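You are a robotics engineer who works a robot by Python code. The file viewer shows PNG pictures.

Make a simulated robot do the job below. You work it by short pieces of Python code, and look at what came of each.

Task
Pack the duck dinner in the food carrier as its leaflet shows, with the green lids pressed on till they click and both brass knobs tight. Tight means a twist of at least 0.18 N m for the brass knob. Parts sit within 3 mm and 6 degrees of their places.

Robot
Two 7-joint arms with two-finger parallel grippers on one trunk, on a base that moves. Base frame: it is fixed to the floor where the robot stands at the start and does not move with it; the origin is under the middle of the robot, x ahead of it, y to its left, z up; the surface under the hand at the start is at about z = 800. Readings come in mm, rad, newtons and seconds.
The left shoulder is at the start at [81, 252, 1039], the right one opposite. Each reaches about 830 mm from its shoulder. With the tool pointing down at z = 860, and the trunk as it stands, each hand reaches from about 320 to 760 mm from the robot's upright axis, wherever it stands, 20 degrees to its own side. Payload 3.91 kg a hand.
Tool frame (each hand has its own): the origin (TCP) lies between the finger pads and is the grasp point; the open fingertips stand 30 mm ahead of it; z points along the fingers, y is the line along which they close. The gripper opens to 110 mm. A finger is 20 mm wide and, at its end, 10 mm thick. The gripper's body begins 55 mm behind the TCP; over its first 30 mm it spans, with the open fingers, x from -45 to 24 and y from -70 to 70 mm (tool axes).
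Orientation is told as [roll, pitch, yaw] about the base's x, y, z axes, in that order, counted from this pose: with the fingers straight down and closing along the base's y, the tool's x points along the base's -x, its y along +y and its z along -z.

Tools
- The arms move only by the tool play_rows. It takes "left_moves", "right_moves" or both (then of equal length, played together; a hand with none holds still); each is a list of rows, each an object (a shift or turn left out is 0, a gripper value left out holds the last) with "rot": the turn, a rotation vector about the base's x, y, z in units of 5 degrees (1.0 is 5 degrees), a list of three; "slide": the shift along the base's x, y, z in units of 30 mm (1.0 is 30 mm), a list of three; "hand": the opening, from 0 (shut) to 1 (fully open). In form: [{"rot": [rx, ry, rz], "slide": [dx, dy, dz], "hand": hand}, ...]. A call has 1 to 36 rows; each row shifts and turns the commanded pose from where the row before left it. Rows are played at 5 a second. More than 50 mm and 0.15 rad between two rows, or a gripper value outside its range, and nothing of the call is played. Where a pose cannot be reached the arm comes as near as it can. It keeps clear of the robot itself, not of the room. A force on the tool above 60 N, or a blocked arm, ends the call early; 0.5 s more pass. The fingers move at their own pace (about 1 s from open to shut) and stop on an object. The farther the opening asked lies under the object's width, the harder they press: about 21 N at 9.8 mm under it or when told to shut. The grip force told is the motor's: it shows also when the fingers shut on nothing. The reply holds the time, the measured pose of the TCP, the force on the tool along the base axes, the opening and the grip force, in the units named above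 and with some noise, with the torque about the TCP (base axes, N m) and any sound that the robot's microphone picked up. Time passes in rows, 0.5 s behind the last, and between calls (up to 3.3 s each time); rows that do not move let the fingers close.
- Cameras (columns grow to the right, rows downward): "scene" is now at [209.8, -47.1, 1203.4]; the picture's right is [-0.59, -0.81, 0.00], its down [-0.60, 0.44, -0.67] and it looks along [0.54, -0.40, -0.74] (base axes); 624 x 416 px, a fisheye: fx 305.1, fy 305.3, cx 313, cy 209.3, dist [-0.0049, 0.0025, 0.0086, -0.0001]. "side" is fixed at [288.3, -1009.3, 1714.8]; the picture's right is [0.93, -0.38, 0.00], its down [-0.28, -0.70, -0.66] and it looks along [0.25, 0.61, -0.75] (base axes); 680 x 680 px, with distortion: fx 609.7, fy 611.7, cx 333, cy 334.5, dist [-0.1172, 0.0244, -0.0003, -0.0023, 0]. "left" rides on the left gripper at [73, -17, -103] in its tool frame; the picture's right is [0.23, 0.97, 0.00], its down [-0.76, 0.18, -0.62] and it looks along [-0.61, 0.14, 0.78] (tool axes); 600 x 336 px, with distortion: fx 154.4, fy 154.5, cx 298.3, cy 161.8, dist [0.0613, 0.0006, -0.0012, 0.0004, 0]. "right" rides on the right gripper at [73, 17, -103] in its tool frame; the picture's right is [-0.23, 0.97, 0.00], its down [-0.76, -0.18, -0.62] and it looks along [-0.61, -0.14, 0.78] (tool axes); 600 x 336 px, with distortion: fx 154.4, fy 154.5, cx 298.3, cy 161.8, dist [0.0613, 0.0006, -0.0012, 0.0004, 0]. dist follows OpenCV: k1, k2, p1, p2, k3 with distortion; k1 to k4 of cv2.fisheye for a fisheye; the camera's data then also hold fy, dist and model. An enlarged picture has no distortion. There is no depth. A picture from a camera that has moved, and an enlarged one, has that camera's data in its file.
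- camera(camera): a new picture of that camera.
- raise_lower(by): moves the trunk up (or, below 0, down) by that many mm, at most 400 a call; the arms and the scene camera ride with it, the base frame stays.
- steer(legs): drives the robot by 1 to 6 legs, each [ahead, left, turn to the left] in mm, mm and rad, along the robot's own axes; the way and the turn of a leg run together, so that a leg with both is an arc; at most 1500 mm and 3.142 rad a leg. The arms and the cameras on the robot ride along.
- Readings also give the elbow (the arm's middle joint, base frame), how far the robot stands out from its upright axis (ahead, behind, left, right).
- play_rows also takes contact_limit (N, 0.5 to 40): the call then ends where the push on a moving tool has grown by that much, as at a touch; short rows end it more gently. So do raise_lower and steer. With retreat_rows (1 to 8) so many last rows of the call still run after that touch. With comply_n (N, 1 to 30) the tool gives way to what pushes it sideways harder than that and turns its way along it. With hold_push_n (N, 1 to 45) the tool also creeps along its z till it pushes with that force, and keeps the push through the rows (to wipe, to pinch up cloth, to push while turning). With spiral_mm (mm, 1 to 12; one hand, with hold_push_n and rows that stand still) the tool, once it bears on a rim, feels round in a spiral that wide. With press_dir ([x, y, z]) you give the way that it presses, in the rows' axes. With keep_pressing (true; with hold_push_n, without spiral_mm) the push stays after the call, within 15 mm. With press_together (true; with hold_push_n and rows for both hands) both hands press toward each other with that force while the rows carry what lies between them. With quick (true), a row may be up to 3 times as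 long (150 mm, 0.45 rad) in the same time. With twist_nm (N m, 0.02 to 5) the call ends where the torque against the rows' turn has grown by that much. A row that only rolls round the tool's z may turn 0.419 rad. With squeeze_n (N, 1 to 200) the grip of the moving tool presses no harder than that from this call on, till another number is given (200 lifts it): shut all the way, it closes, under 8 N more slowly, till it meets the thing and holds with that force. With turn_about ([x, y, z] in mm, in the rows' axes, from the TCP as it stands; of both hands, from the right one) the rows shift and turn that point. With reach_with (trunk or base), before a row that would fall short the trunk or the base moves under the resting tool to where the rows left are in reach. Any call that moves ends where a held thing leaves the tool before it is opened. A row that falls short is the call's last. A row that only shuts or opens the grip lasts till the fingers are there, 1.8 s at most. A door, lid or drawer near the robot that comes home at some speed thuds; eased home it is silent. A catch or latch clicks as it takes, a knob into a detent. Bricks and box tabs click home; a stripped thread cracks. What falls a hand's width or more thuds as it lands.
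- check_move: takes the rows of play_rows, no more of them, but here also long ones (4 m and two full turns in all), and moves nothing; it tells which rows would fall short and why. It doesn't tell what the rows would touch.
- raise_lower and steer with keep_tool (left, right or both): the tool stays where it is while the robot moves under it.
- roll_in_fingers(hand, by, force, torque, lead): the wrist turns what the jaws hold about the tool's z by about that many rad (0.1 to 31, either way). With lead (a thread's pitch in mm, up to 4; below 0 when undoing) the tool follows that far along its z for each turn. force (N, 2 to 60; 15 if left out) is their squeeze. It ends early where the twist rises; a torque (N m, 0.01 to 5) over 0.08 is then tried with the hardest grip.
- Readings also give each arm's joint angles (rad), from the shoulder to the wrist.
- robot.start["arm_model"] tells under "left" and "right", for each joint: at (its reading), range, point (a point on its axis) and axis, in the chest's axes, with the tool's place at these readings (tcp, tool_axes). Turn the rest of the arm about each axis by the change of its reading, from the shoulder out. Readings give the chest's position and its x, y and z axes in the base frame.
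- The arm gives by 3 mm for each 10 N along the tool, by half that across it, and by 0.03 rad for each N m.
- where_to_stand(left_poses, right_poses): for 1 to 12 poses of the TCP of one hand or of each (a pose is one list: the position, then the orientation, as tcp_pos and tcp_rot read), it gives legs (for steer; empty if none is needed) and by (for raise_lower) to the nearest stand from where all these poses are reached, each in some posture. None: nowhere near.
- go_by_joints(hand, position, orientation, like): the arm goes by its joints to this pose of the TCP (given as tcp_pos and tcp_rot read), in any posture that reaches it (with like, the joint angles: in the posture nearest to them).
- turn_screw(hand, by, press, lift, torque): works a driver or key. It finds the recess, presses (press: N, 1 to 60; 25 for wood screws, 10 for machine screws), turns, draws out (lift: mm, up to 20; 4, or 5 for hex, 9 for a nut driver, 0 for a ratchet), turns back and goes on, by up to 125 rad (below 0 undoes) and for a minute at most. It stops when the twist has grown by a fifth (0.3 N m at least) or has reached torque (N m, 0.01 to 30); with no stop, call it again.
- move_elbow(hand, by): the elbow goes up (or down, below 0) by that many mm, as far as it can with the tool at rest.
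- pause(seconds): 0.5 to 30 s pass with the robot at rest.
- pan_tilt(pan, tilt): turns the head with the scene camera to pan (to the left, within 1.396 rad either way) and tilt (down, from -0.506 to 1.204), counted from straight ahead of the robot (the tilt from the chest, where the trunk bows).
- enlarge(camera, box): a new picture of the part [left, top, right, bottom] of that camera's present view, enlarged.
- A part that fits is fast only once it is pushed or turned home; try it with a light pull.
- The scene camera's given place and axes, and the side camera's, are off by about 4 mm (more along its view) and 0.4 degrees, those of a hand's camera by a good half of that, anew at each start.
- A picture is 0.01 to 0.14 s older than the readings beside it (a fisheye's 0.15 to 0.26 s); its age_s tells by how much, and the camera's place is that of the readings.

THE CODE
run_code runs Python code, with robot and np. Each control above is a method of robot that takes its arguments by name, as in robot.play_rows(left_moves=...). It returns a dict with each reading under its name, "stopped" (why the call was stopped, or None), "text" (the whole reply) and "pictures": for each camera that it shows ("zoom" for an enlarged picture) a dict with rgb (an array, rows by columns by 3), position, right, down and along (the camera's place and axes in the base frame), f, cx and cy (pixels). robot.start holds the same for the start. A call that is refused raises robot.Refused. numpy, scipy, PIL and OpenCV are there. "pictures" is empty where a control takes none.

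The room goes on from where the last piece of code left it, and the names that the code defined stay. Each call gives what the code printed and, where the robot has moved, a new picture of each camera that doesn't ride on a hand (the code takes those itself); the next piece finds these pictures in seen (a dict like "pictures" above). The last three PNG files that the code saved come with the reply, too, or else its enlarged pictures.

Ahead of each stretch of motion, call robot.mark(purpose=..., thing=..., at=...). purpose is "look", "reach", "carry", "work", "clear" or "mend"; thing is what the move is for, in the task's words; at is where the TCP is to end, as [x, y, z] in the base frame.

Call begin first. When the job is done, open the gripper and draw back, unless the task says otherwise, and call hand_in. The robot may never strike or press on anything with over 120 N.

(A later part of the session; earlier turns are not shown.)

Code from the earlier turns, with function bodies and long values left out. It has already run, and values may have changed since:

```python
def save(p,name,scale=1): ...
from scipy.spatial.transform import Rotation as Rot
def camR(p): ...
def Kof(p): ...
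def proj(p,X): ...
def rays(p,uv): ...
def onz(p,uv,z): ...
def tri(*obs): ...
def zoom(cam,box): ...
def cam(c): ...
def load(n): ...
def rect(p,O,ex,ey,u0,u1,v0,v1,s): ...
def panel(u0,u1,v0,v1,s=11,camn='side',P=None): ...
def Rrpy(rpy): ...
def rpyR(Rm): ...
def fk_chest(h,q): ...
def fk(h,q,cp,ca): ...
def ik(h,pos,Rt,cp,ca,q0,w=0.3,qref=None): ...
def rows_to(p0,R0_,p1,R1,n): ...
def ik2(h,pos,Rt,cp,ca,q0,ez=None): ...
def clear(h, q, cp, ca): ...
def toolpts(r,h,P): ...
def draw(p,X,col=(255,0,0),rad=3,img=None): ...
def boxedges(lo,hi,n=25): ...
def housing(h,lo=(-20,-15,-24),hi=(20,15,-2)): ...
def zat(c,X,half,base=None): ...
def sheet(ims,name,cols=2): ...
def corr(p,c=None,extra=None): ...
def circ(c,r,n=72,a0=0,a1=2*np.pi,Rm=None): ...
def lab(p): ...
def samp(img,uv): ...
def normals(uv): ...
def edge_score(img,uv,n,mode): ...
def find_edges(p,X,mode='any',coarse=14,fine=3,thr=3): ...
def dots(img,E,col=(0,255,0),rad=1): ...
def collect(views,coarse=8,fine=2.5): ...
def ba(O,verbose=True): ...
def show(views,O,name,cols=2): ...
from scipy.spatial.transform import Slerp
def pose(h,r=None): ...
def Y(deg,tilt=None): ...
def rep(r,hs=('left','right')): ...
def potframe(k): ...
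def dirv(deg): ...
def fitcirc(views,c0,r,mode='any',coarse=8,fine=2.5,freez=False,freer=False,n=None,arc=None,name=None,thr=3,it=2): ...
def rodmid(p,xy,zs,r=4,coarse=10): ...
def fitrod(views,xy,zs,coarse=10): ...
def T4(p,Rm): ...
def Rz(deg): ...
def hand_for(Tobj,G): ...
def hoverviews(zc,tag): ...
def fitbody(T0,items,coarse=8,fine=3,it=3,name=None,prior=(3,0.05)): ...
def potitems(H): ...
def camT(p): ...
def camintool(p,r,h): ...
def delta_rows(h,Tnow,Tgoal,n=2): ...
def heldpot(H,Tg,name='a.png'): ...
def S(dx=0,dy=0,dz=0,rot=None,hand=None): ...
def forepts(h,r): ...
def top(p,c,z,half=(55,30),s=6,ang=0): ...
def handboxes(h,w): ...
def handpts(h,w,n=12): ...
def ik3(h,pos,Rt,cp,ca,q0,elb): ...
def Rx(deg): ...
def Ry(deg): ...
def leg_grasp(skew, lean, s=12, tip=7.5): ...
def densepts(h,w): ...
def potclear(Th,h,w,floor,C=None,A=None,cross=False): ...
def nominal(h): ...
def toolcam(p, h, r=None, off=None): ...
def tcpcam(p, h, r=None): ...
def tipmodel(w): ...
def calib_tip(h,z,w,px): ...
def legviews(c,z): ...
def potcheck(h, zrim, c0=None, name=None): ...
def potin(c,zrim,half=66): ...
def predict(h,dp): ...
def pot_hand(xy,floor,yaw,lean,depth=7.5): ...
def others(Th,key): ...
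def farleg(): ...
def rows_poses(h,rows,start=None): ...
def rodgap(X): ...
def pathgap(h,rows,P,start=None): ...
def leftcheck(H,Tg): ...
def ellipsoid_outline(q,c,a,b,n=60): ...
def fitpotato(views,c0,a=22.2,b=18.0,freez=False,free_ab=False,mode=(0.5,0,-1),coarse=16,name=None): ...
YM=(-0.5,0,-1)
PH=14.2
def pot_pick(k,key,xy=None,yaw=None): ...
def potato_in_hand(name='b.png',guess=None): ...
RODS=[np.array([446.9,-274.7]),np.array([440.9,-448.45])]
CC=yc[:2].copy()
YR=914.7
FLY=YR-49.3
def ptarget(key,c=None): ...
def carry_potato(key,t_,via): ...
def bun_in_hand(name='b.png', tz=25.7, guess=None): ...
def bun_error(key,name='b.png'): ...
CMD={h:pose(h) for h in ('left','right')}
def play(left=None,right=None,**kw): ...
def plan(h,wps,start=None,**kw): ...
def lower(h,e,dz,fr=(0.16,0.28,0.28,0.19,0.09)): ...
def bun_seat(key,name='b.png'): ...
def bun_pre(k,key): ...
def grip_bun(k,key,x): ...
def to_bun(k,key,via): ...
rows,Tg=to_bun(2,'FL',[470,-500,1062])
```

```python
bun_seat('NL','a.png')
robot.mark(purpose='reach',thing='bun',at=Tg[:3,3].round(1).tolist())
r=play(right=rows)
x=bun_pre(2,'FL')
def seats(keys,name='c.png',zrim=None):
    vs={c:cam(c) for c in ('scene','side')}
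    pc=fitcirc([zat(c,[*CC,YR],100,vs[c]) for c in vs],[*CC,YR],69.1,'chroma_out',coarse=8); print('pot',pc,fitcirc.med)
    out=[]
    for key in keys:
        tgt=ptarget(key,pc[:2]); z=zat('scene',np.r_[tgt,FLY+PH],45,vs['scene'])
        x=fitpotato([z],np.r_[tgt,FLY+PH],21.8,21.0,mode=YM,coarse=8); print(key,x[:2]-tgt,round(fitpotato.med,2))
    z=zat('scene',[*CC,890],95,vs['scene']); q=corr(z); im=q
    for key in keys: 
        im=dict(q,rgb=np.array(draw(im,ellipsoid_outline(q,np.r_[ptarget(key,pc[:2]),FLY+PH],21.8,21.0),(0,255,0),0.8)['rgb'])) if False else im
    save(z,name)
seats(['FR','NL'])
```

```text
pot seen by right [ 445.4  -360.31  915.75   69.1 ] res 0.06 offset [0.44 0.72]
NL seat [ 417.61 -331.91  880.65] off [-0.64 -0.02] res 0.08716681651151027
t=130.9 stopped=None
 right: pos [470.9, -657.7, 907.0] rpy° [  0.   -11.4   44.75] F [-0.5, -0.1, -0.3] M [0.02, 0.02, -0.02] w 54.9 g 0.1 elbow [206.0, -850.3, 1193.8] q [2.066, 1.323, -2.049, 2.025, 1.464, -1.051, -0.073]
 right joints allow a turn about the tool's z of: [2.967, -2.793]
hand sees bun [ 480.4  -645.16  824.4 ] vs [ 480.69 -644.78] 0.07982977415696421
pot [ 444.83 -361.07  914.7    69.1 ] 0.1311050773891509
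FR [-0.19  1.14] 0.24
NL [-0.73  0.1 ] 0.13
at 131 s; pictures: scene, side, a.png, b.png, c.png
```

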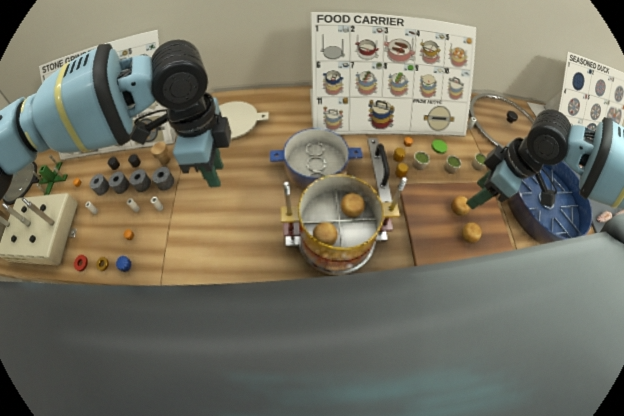

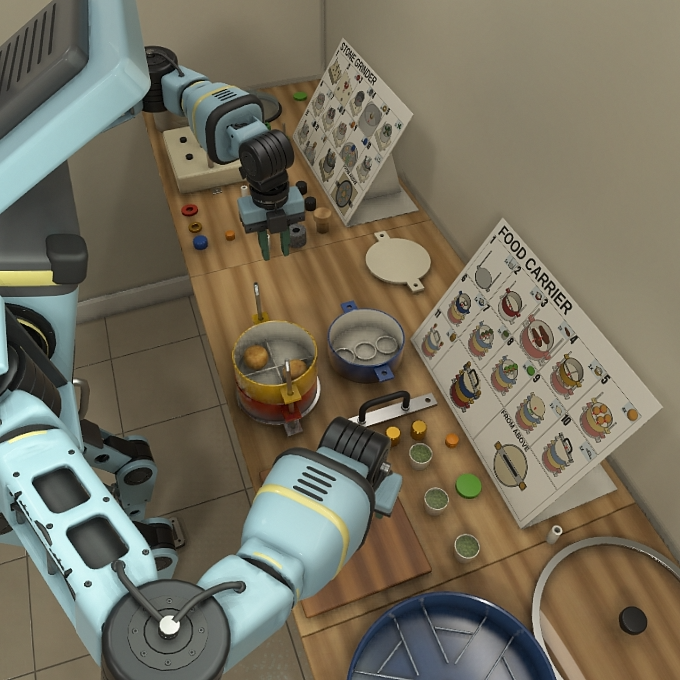

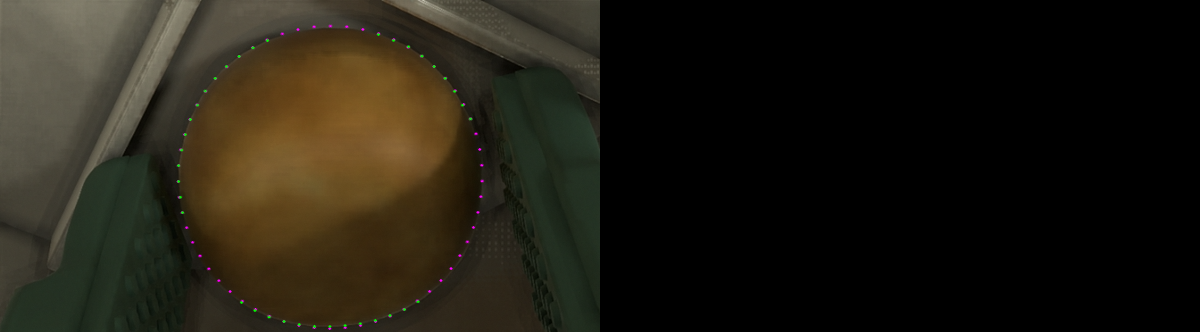

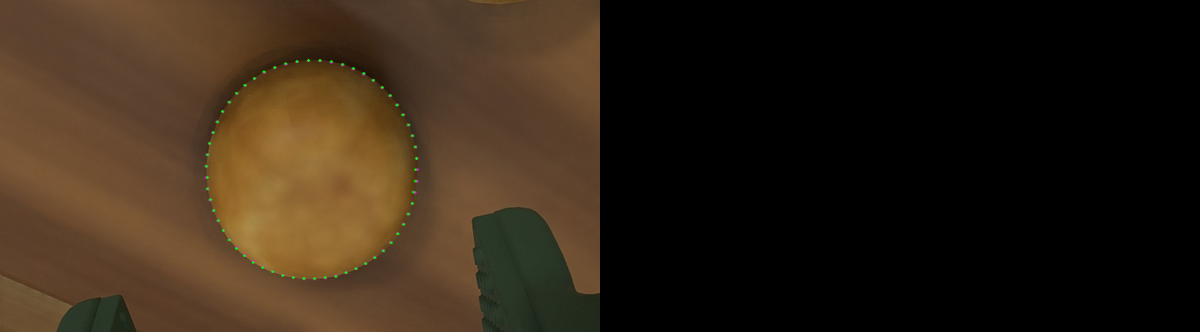

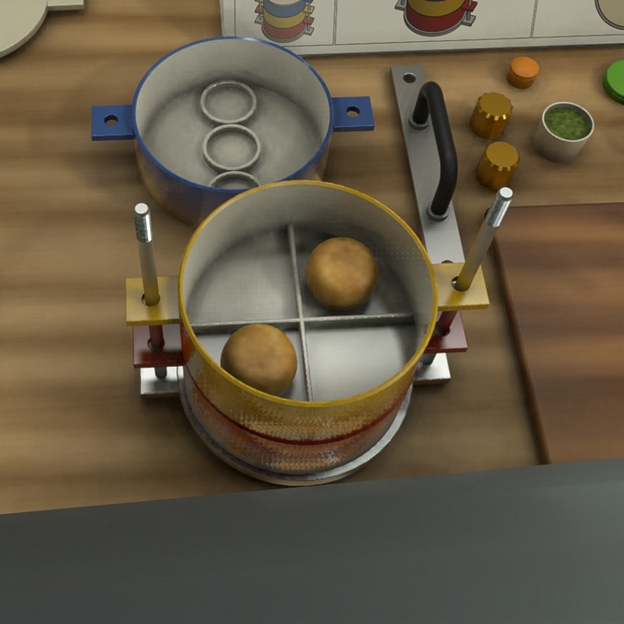

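```python
grip_bun(2,'FL',x)
t_=bun_in_hand()
rows,pf,Rf=carry_potato('FL',t_,[480,-560,1060])
```

```text
t=132.1 stopped=None
 right: pos [477.4, -647.8, 848.8] rpy° [  0.   -11.4   44.75] F [0.3, -0.4, -1.0] M [-0.02, 0.03, 0.01] w 54.9 g 0.1 elbow [235.5, -839.6, 1178.9] q [1.925, 1.23, -2.073, 1.939, 1.382, -0.904, -0.028]
 right joints allow a turn about the tool's z of: [2.967, -2.967]
t=134.2 stopped=None
 right: pos [476.8, -648.2, 848.7] rpy° [ -0.06 -11.12  44.75] F [-1.3, 0.1, -0.1] M [0.02, 0.03, -0.02] w 38.4 g 2.9 elbow [234.9, -840.2, 1178.5] q [1.925, 1.227, -2.073, 1.941, 1.374, -0.909, -0.017]
 left_mean force: [0.03, -0.1, 0.06]
 right_mean force: [-0.07, 0.07, -0.02]
 right joints allow a turn about the tool's z of: [2.967, -2.967]
target [ 476.92 -648.64  849.73] at [ 476.8 -648.2  848.7]
bun in tool [-0.17 -0.02] half width 19.9 res 0.14 69
[ 469.57 -338.09  905.  ] 16 every row is in reach [147. 146. 133. 117. 111.  95.  80.  54.  35.  27.  29.  49.  37.  28.  25.  25.] {'fingers_rod': np.float64(23.9), 'wall': np.float64(7.5), 'low': np.float64(8.2), 'over_div': np.float64(1.2), 'body_rod': np.float64(13.1), 'cam_rod': np.float64(54.9), 'ring_rod': np.float64(39.2)}
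at 134 s; pictures: scene, side, b.png
```

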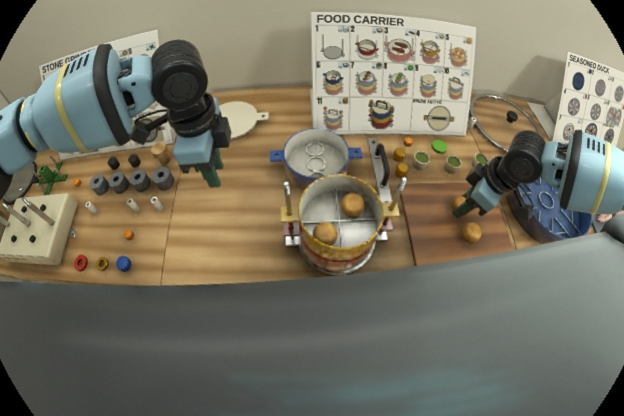

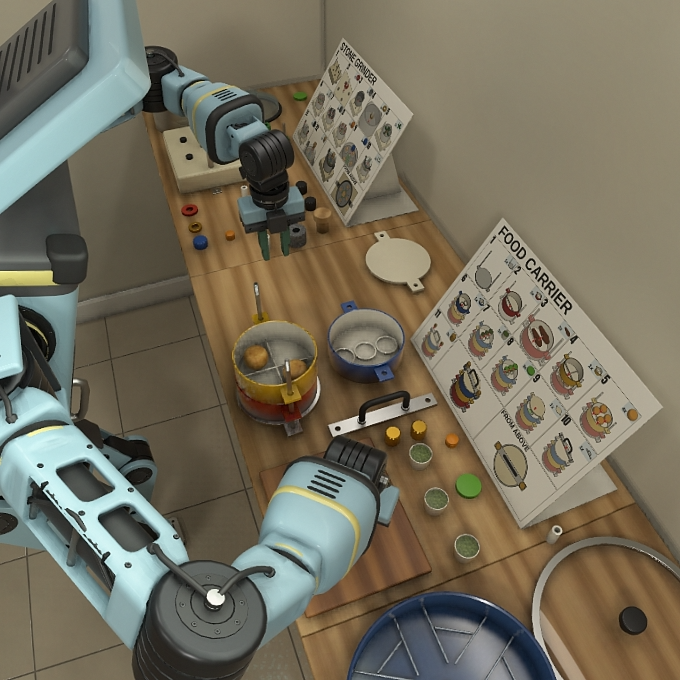

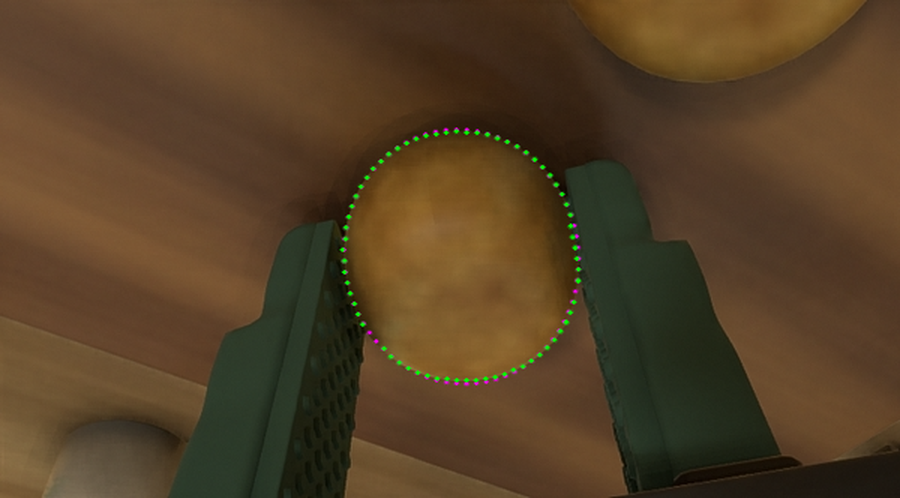

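```python
robot.mark(purpose='carry',thing='bun',at=pf.round(1).tolist())
r=play(right=rows)
e,h_=bun_error('FL')
predict('right',[0,0,-58])
for r_ in RODS:
    for z_ in (960,980,996):
        print(r_,z_,((np.r_[r_,z_]-pf)@Rf).round(1))
```

```text
t=138.0 stopped=None
 right: pos [468.2, -336.9, 960.5] rpy° [ -0.06 -11.12  44.75] F [-1.0, -0.1, -0.1] M [0.02, -0.02, 0.01] w 37.9 g 1.8 elbow [404.3, -653.0, 1242.9] q [2.119, 0.447, -1.925, 2.033, 1.457, -1.119, 0.826]
 right joints allow a turn about the tool's z of: [2.269, -3.84]
bun in tool [-0.16 -0.1 ] half width 19.7 res 0.15 45
pot seen by right [ 445.14 -360.45  914.03   69.1 ] res 0.04 offset [0.18 0.57]
shift needed [ 1.43 -0.56] height over floor 56.4
predicted elbow [ 412. -646. 1208.] {'fore': 45, 'body': -4, 'cam': 43, 'wrist': 64}
[ 446.9 -274.7] 960 [-38.8  60.9 -48.5]
[ 446.9 -274.7] 980 [-42.6  60.9 -68.1]
[ 446.9 -274.7] 996 [-45.6  60.9 -83.8]
[ 440.9  -448.45] 960 [ 86.  -57.8 -72.8]
[ 440.9  -448.45] 980 [ 82.2 -57.8 -92.4]
[ 440.9  -448.45] 996 [  79.1  -57.8 -108.1]
at 138 s; pictures: scene, side, b.png
```

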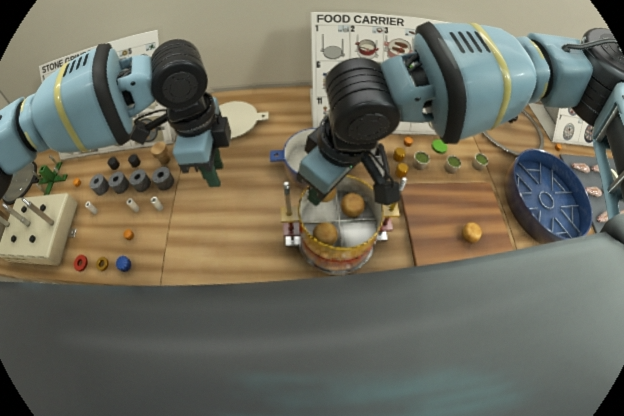

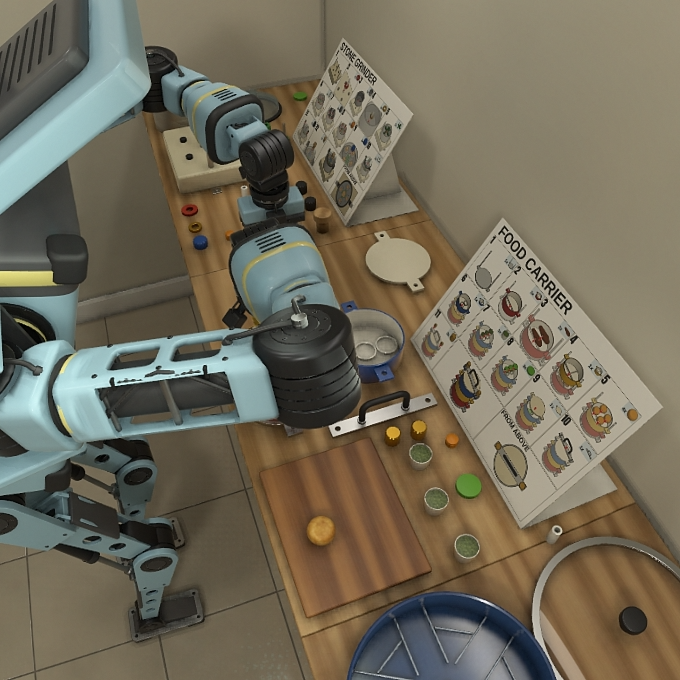

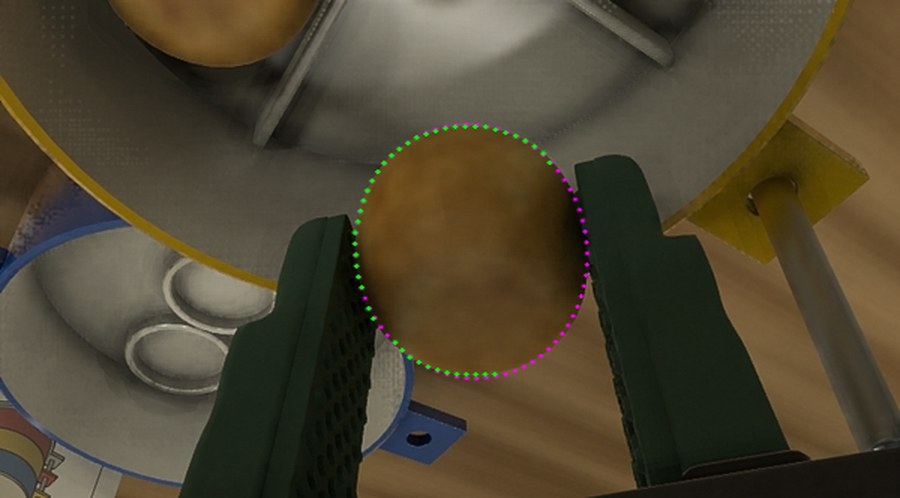

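```python
r=play(right=lower('right',np.array([0.9,-0.3]),50),contact_limit=6)
e,h_=bun_error('FL')
```

```text
t=140.4 stopped=None
 right: pos [469.1, -337.0, 913.3] rpy° [ -0.06 -11.12  44.75] F [-0.2, 0.5, 0.9] M [0.05, -0.01, -0.04] w 37.9 g 2.4 elbow [410.7, -647.5, 1209.5] q [2.025, 0.429, -1.974, 1.995, 1.342, -1.073, 0.848]
 right joints allow a turn about the tool's z of: [2.269, -3.84]
bun in tool [-0.22  0.02] half width 19.9 res 0.16 61
pot seen by right [ 444.44 -360.06  915.31   69.1 ] res 0.05 offset [-0.52  0.97]
shift needed [-0.12 -0.19] height over floor 7.9
at 140 s; pictures: scene, side, b.png
```

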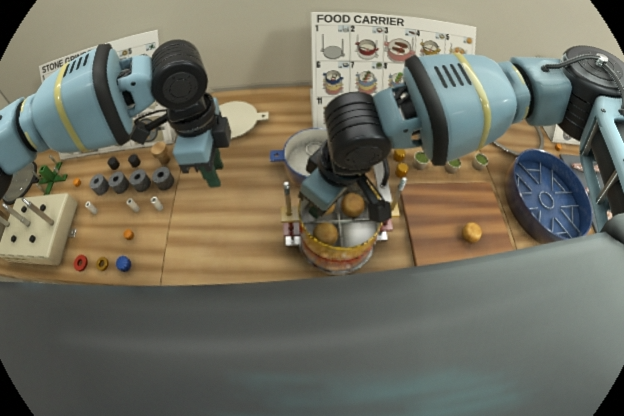

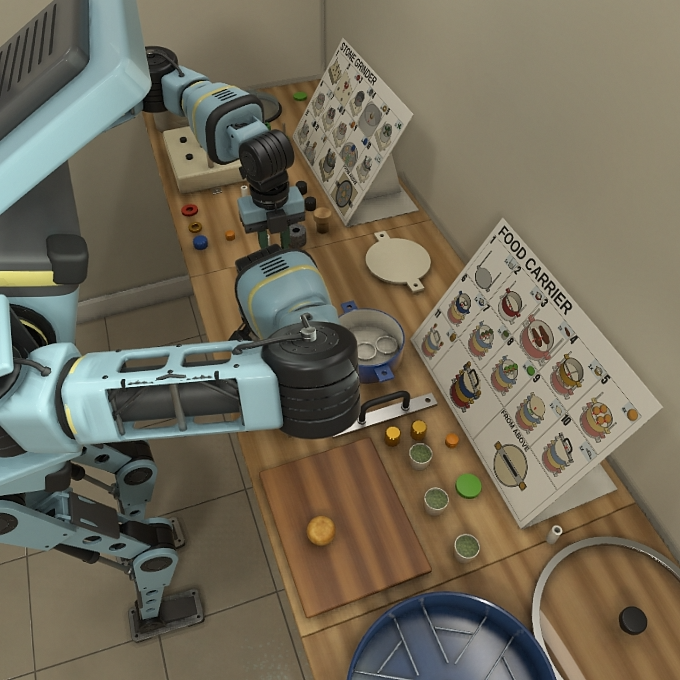

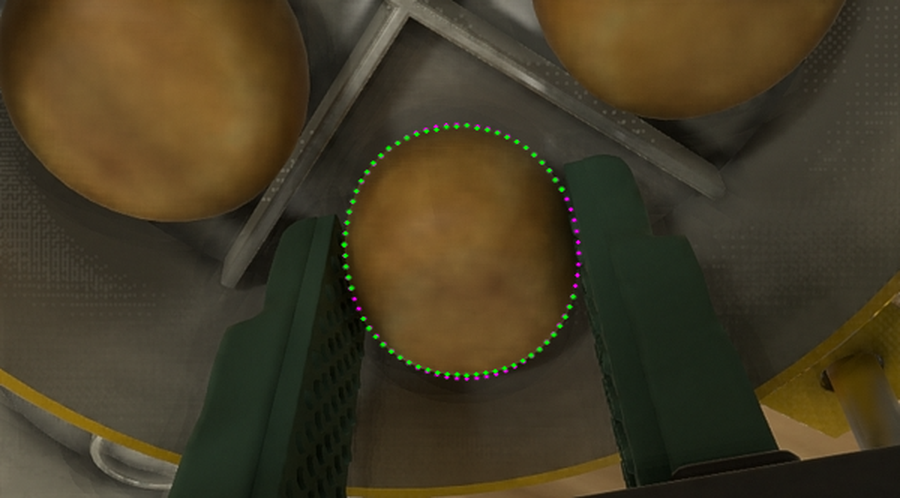

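```python
r=play(right=lower('right',np.array([0,0]),6.0,fr=(0.28,0.35,0.24,0.13)),contact_limit=3.2)
e,h_=bun_error('FL')
if np.linalg.norm(e)<1.6 and h_<2.6:
    robot.mark(purpose='clear',thing='bun',at=[469,-337,1058])
    r=play(right=[S(hand=47.5/110),S()])
    bun_seat('FL','a.png')
    rows,Tg=to_bun(3,'NR',[460,-500,1062])
```

```text
t=141.5 stopped=None
 right: pos [470.1, -337.7, 908.3] rpy° [ -0.06 -11.12  44.75] F [0.2, -0.3, 0.3] M [0.01, -0.01, -0.01] w 37.9 g 1.9 elbow [414.2, -642.8, 1213.7] q [2.019, 0.422, -1.995, 1.988, 1.333, -1.052, 0.852]
 right joints allow a turn about the tool's z of: [2.269, -3.84]
bun in tool [-0.29 -0.03] half width 19.9 res 0.13 64
pot seen by right [ 445.13 -360.07  916.1    69.1 ] res 0.06 offset [0.17 0.95]
shift needed [-0.51  0.49] height over floor 2.1
t=142.2 stopped=None
 right: pos [470.3, -337.6, 908.5] rpy° [ -0.06 -11.12  44.75] F [-0.1, 0.4, 0.2] M [0.0, -0.01, 0.01] w 48.1 g 0.0 elbow [414.2, -642.8, 1213.7] q [2.019, 0.422, -1.993, 1.986, 1.335, -1.054, 0.85]
 left_mean force: [0.07, 0.25, -0.3]
 right_mean force: [0.13, -0.03, -0.1]
 right joints allow a turn about the tool's z of: [2.269, -3.84]
pot seen by right [ 445.   -360.08  916.07   69.1 ] res 0.05 offset [0.04 0.94]
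FL seat [ 473.45 -334.03  880.97] off [ 0.23 -0.45] res 0.13310668013215837
[ 417.73 -645.62  849.73] 16 every row is in reach [ 13.  13.  21.  21.  28.  52.  47.  31.  30.  32.  51.  79.  99. 114. 120. 118.]
at 142 s; pictures: scene, side, b.png, a.png
```

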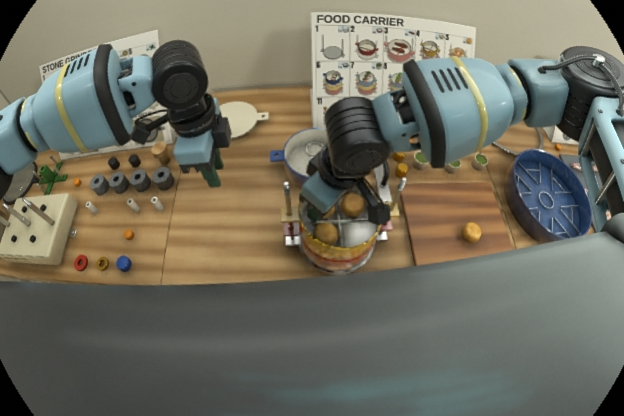

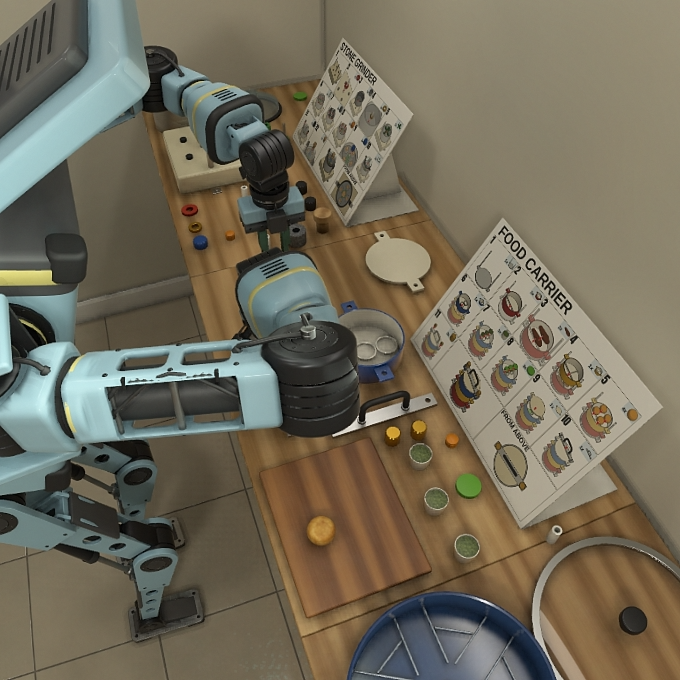

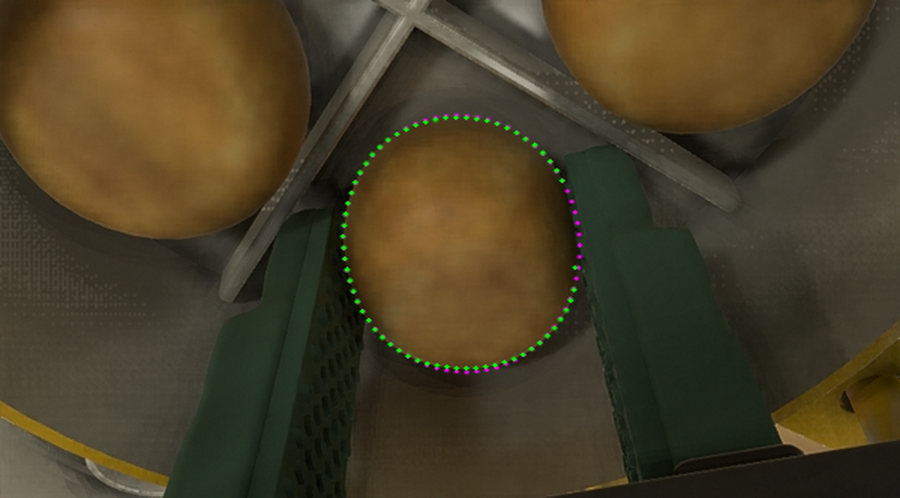

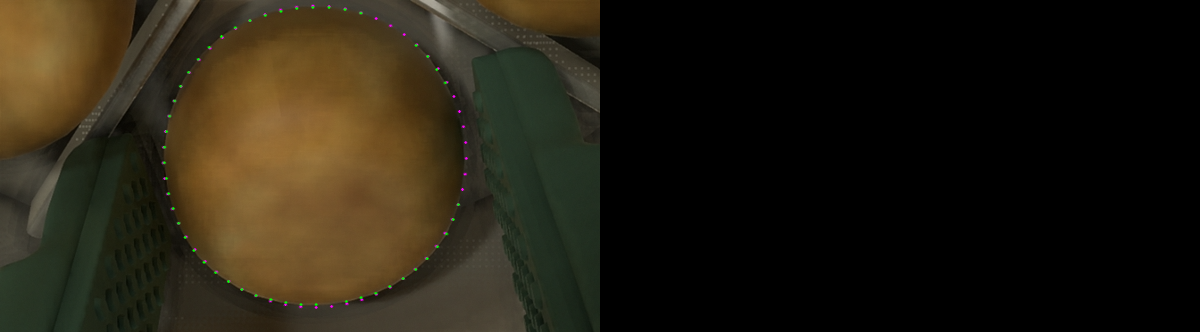

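```python
robot.mark(purpose='reach',thing='bun',at=Tg[:3,3].round(1).tolist())
r=play(right=rows)
x=bun_pre(3,'NR')
seats(['FR','NL','FL'])
```

```text
t=146.0 stopped=None
 right: pos [426.0, -639.0, 908.0] rpy° [ 0.06 11.17 45.26] F [-0.3, 0.2, -0.2] M [-0.03, 0.01, 0.0] w 54.9 g 0.1 elbow [261.0, -826.5, 1208.3] q [2.07, 1.134, -2.086, 2.068, 1.473, -1.401, 0.147]
 right joints allow a turn about the tool's z of: [2.793, -3.142]
hand sees bun [ 413.41 -649.45  824.4 ] vs [ 414.24 -649.11] 0.059427872229858215
pot [ 444.73 -360.95  914.7    69.1 ] 0.15475075921708026
FR [-0.07  1.23] 0.27
NL [-0.61  0.15] 0.18
FL [ 0.24 -0.44] 0.25
at 146 s; pictures: scene, side, b.png, c.png
```

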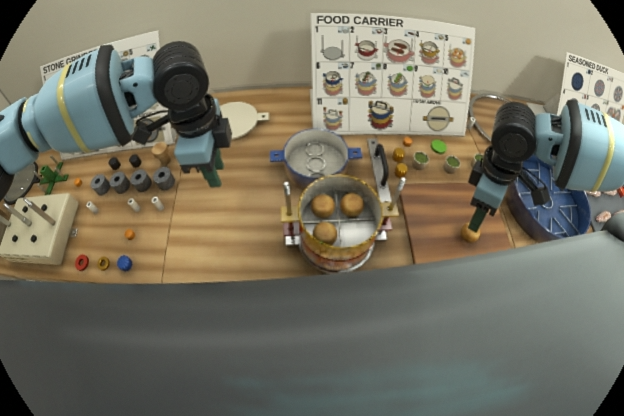

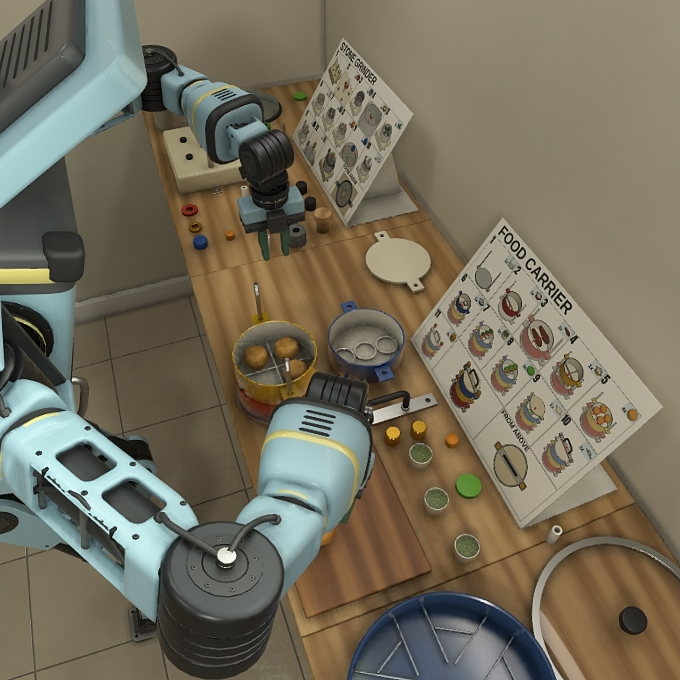

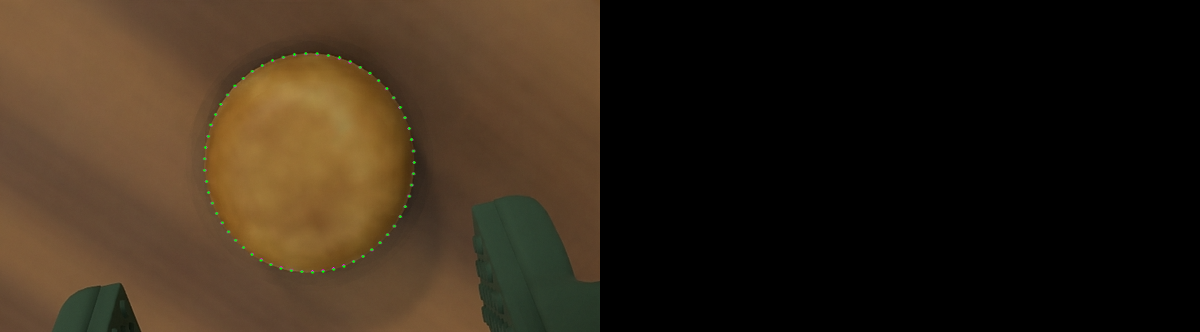

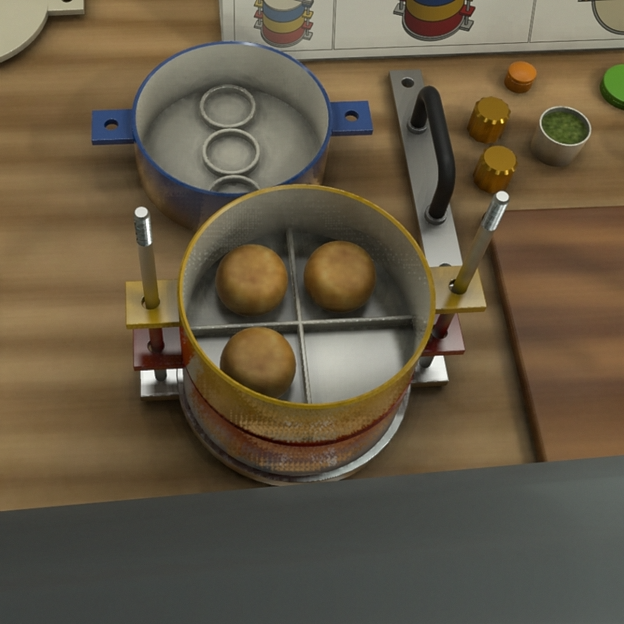

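```python
grip_bun(3,'NR',x)
t_=bun_in_hand()
rows,pf,Rf=carry_potato('NR',t_,[415,-570,1060])
for r_ in RODS:
    for z_ in (960,980,996):
        print(r_,z_,((np.r_[r_,z_]-pf)@Rf).round(1))
```

```text
t=147.1 stopped=None
 right: pos [419.5, -645.9, 850.1] rpy° [ 0.06 11.17 45.26] F [0.6, 0.7, -0.2] M [0.0, 0.01, 0.0] w 54.9 g 0.0 elbow [265.9, -821.6, 1184.4] q [1.972, 1.108, -2.157, 2.016, 1.375, -1.271, 0.157]
 right joints allow a turn about the tool's z of: [2.793, -3.142]
t=149.2 stopped=None
 right: pos [419.5, -645.7, 850.3] rpy° [ 0.06 11.17 45.26] F [-0.1, 0.7, -0.8] M [0.02, -0.02, 0.0] w 38.1 g 1.5 elbow [265.9, -821.6, 1184.4] q [1.972, 1.108, -2.155, 2.016, 1.375, -1.271, 0.159]
 left_mean force: [0.08, -0.09, 0.14]
 right_mean force: [-0.11, -0.02, 0.03]
 right joints allow a turn about the tool's z of: [2.793, -3.142]
target [ 416.89 -645.97  849.73] at [ 419.5 -645.7  850.3]
bun in tool [0.52 0.1 ] half width 19.9 res 0.15 71
[ 419.8  -384.21  904.93] 15 every row is in reach [124. 126. 119. 110. 106. 107.  99.  70.  40.  24.  23.  30.  27.  26.  26.] {'fingers_rod': np.float64(24.6), 'wall': np.float64(7.0), 'low': np.float64(8.2), 'over_div': np.float64(1.2), 'body_rod': np.float64(14.7), 'cam_rod': np.float64(61.4), 'ring_rod': np.float64(39.9)}
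[ 446.9 -274.7] 960 [-84.3  58.3 -72.5]
[ 446.9 -274.7] 980 [-80.5  58.3 -92.1]
[ 446.9 -274.7] 996 [ -77.4   58.3 -107.8]
[ 440.9  -448.45] 960 [ 40.4 -60.3 -48.2]
[ 440.9  -448.45] 980 [ 44.3 -60.3 -67.9]
[ 440.9  -448.45] 996 [ 47.3 -60.3 -83.6]
at 149 s; pictures: scene, side, b.png
```

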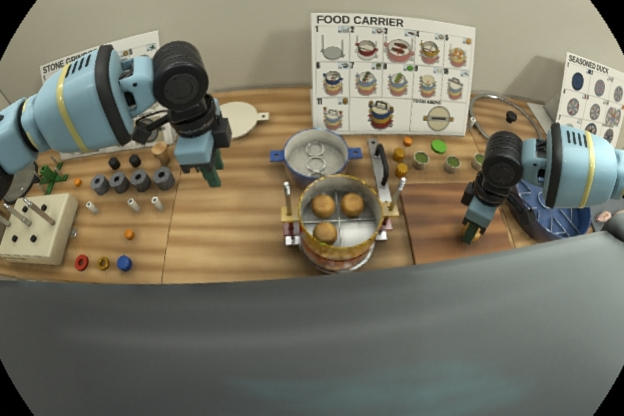

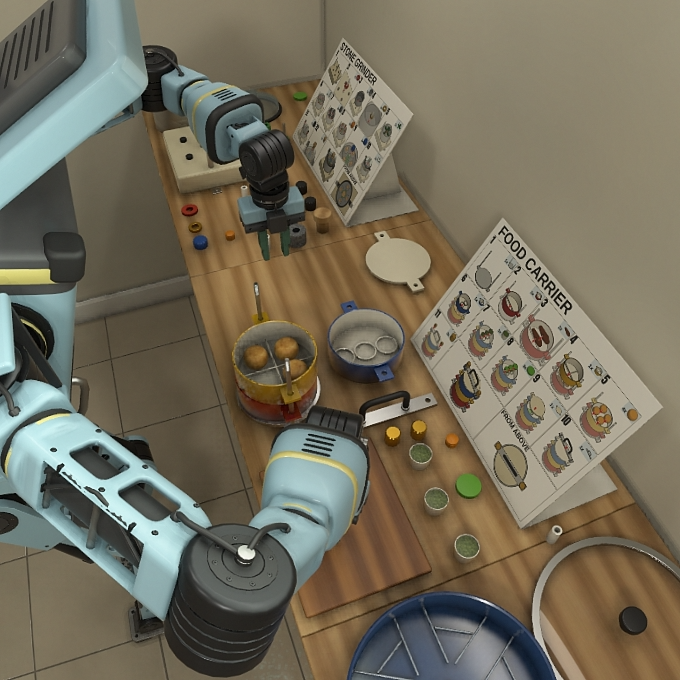

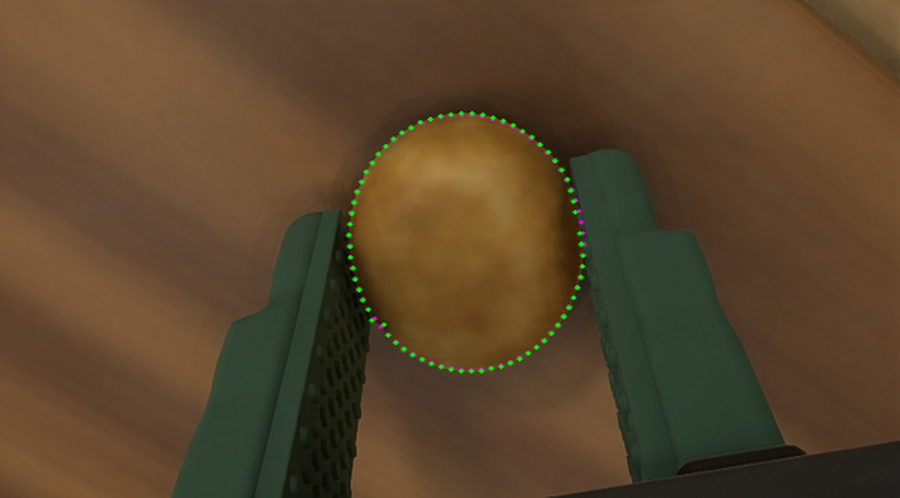

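```python
robot.mark(purpose='carry',thing='bun',at=pf.round(1).tolist())
r=play(right=rows)
e,h_=bun_error('NR')
predict('right',[0,0,-58])
```

```text
t=152.6 stopped=None
 right: pos [420.8, -385.3, 963.8] rpy° [ 0.06 11.17 45.26] F [0.2, 0.4, -0.1] M [-0.03, 0.01, 0.0] w 38.1 g 2.1 elbow [403.7, -648.1, 1254.4] q [2.136, 0.422, -1.958, 2.004, 1.766, -1.367, 0.707]
 right joints allow a turn about the tool's z of: [2.618, -3.665]
bun in tool [0.51 0.15] half width 19.9 res 0.1 52
pot seen by right [ 444.37 -361.39  914.97   69.1 ] res 0.07 offset [-0.59 -0.36]
shift needed [-1.51  0.73] height over floor 58.8
predicted elbow [ 413. -638. 1220.] {'fore': 52, 'body': 12, 'cam': 42, 'wrist': 66}
at 153 s; pictures: scene, side, b.png
```

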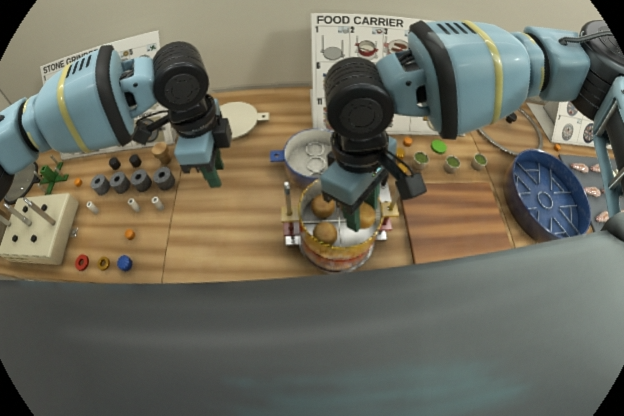

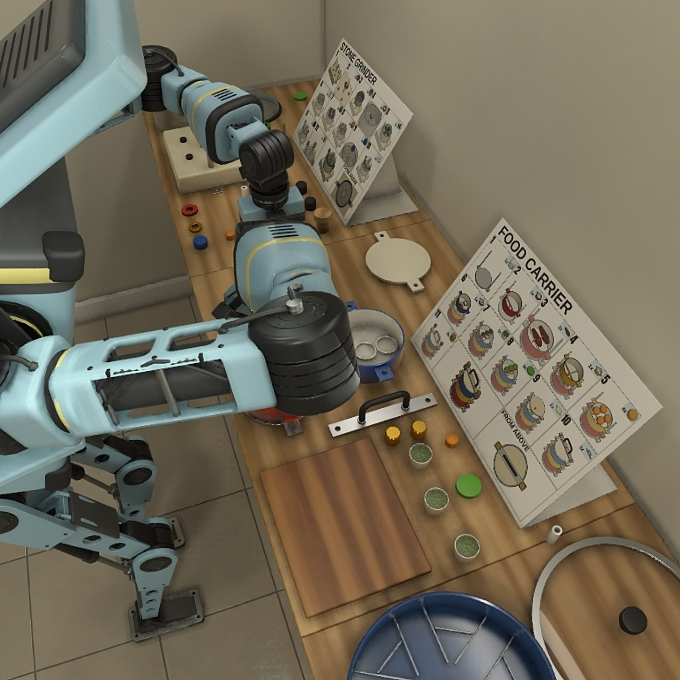

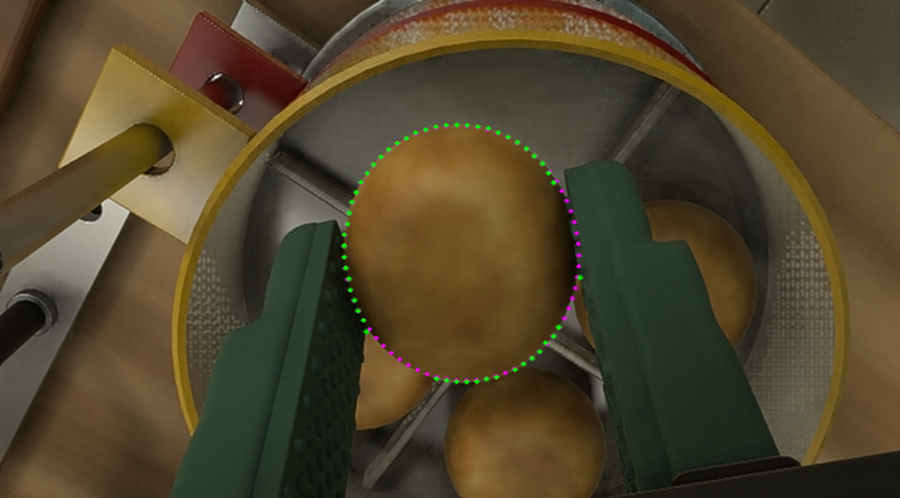

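```python
r=play(right=lower('right',np.array([-1.2,0.5]),51),contact_limit=6)
e,h_=bun_error('NR')
```

```text
t=155.2 stopped=None
 right: pos [418.3, -384.7, 912.6] rpy° [ 0.06 11.17 45.26] F [0.5, 0.8, 0.2] M [0.01, 0.0, 0.0] w 38.1 g 1.5 elbow [415.3, -636.6, 1227.8] q [2.061, 0.393, -2.026, 1.979, 1.67, -1.293, 0.73]
 right joints allow a turn about the tool's z of: [2.269, -3.665]
bun in tool [0.62 0.33] half width 19.9 res 0.11 56
pot seen by right [ 444.77 -361.46  914.79   69.1 ] res 0.05 offset [-0.19 -0.44]
shift needed [1.58 0.01] height over floor 7.8
at 155 s; pictures: scene, side, b.png
```

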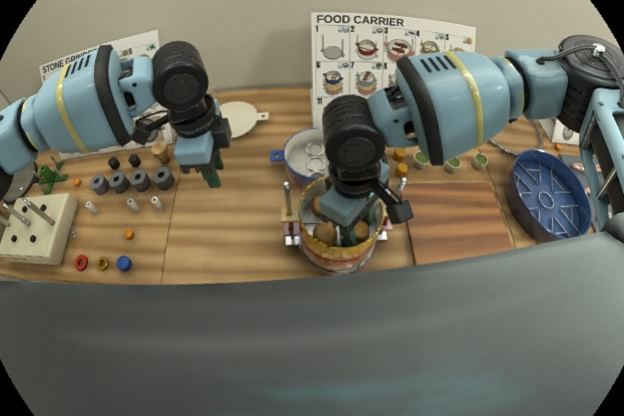

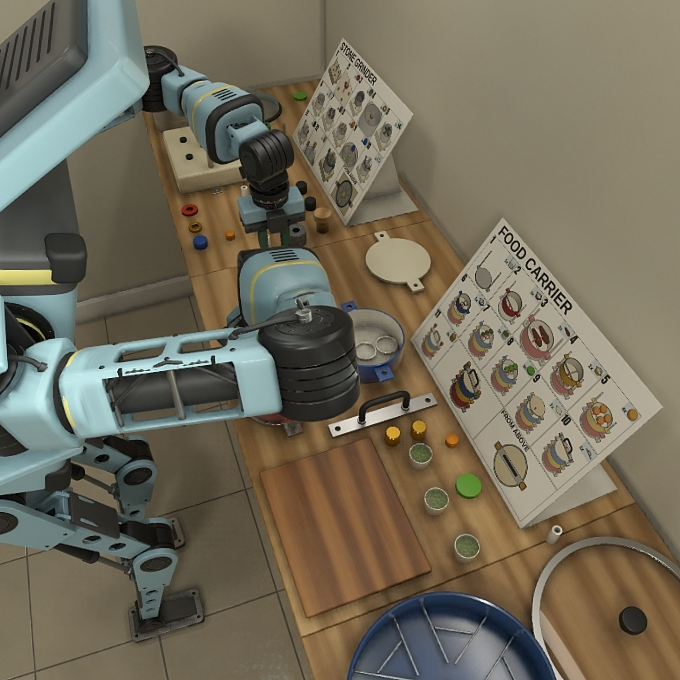

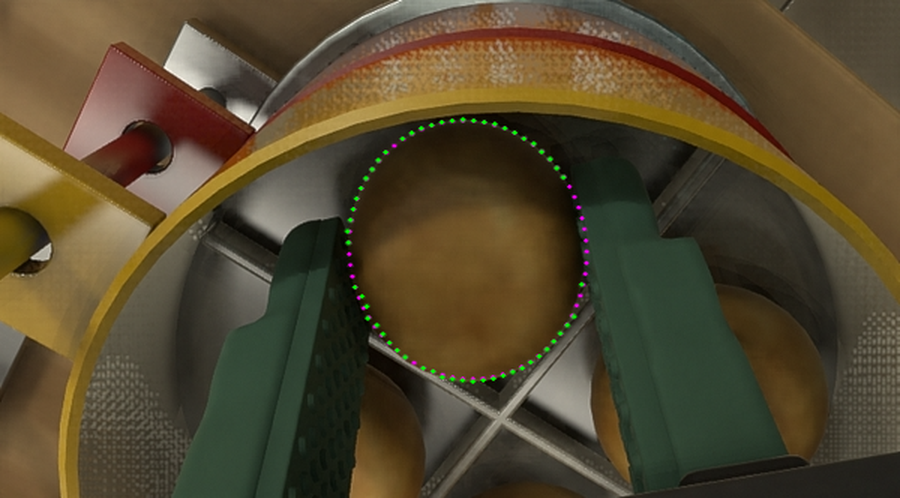

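```python
r=play(right=lower('right',np.array([1.3,0]),6.2,fr=(0.28,0.35,0.24,0.13)),contact_limit=3.2)
e,h_=bun_error('NR')
if np.linalg.norm(e)<1.6 and h_<2.6:
    robot.mark(purpose='clear',thing='bun',at=[420,-385,1058])
    r=play(right=[S(hand=47.5/110),S()])
    bun_seat('NR','a.png')
```

```text
t=156.3 stopped=None
 right: pos [419.9, -384.0, 907.3] rpy° [ 0.06 11.06 45.26] F [2.0, 0.8, 0.4] M [0.0, -0.04, -0.01] w 38.1 g 1.5 elbow [413.5, -636.8, 1222.5] q [2.049, 0.389, -2.032, 1.969, 1.66, -1.288, 0.728]
 right joints allow a turn about the tool's z of: [2.269, -3.665]
bun in tool [0.6  0.21] half width 20.0 res 0.11 57
pot seen by right [ 444.71 -361.29  915.18   69.1 ] res 0.04 offset [-0.25 -0.26]
shift needed [-0.2  -0.48] height over floor 2.1
t=157.0 stopped=None
 right: pos [419.8, -384.1, 907.6] rpy° [-0.11 11.17 44.69] F [0.5, -0.4, 0.7] M [0.01, -0.03, -0.03] w 47.2 g 0.3 elbow [413.5, -636.8, 1222.5] q [2.049, 0.389, -2.032, 1.969, 1.66, -1.288, 0.735]
 left_mean force: [0.16, -0.21, 0.1]
 right_mean force: [0.44, 0.07, 0.85]
 right joints allow a turn about the tool's z of: [2.269, -3.665]
pot seen by right [ 444.13 -361.18  915.24   69.1 ] res 0.04 offset [-0.83 -0.15]
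NR seat [ 415.5  -387.33  880.14] off [0.43 0.8 ] res 0.0911103553109338
at 157 s; pictures: scene, side, b.png, a.png
```

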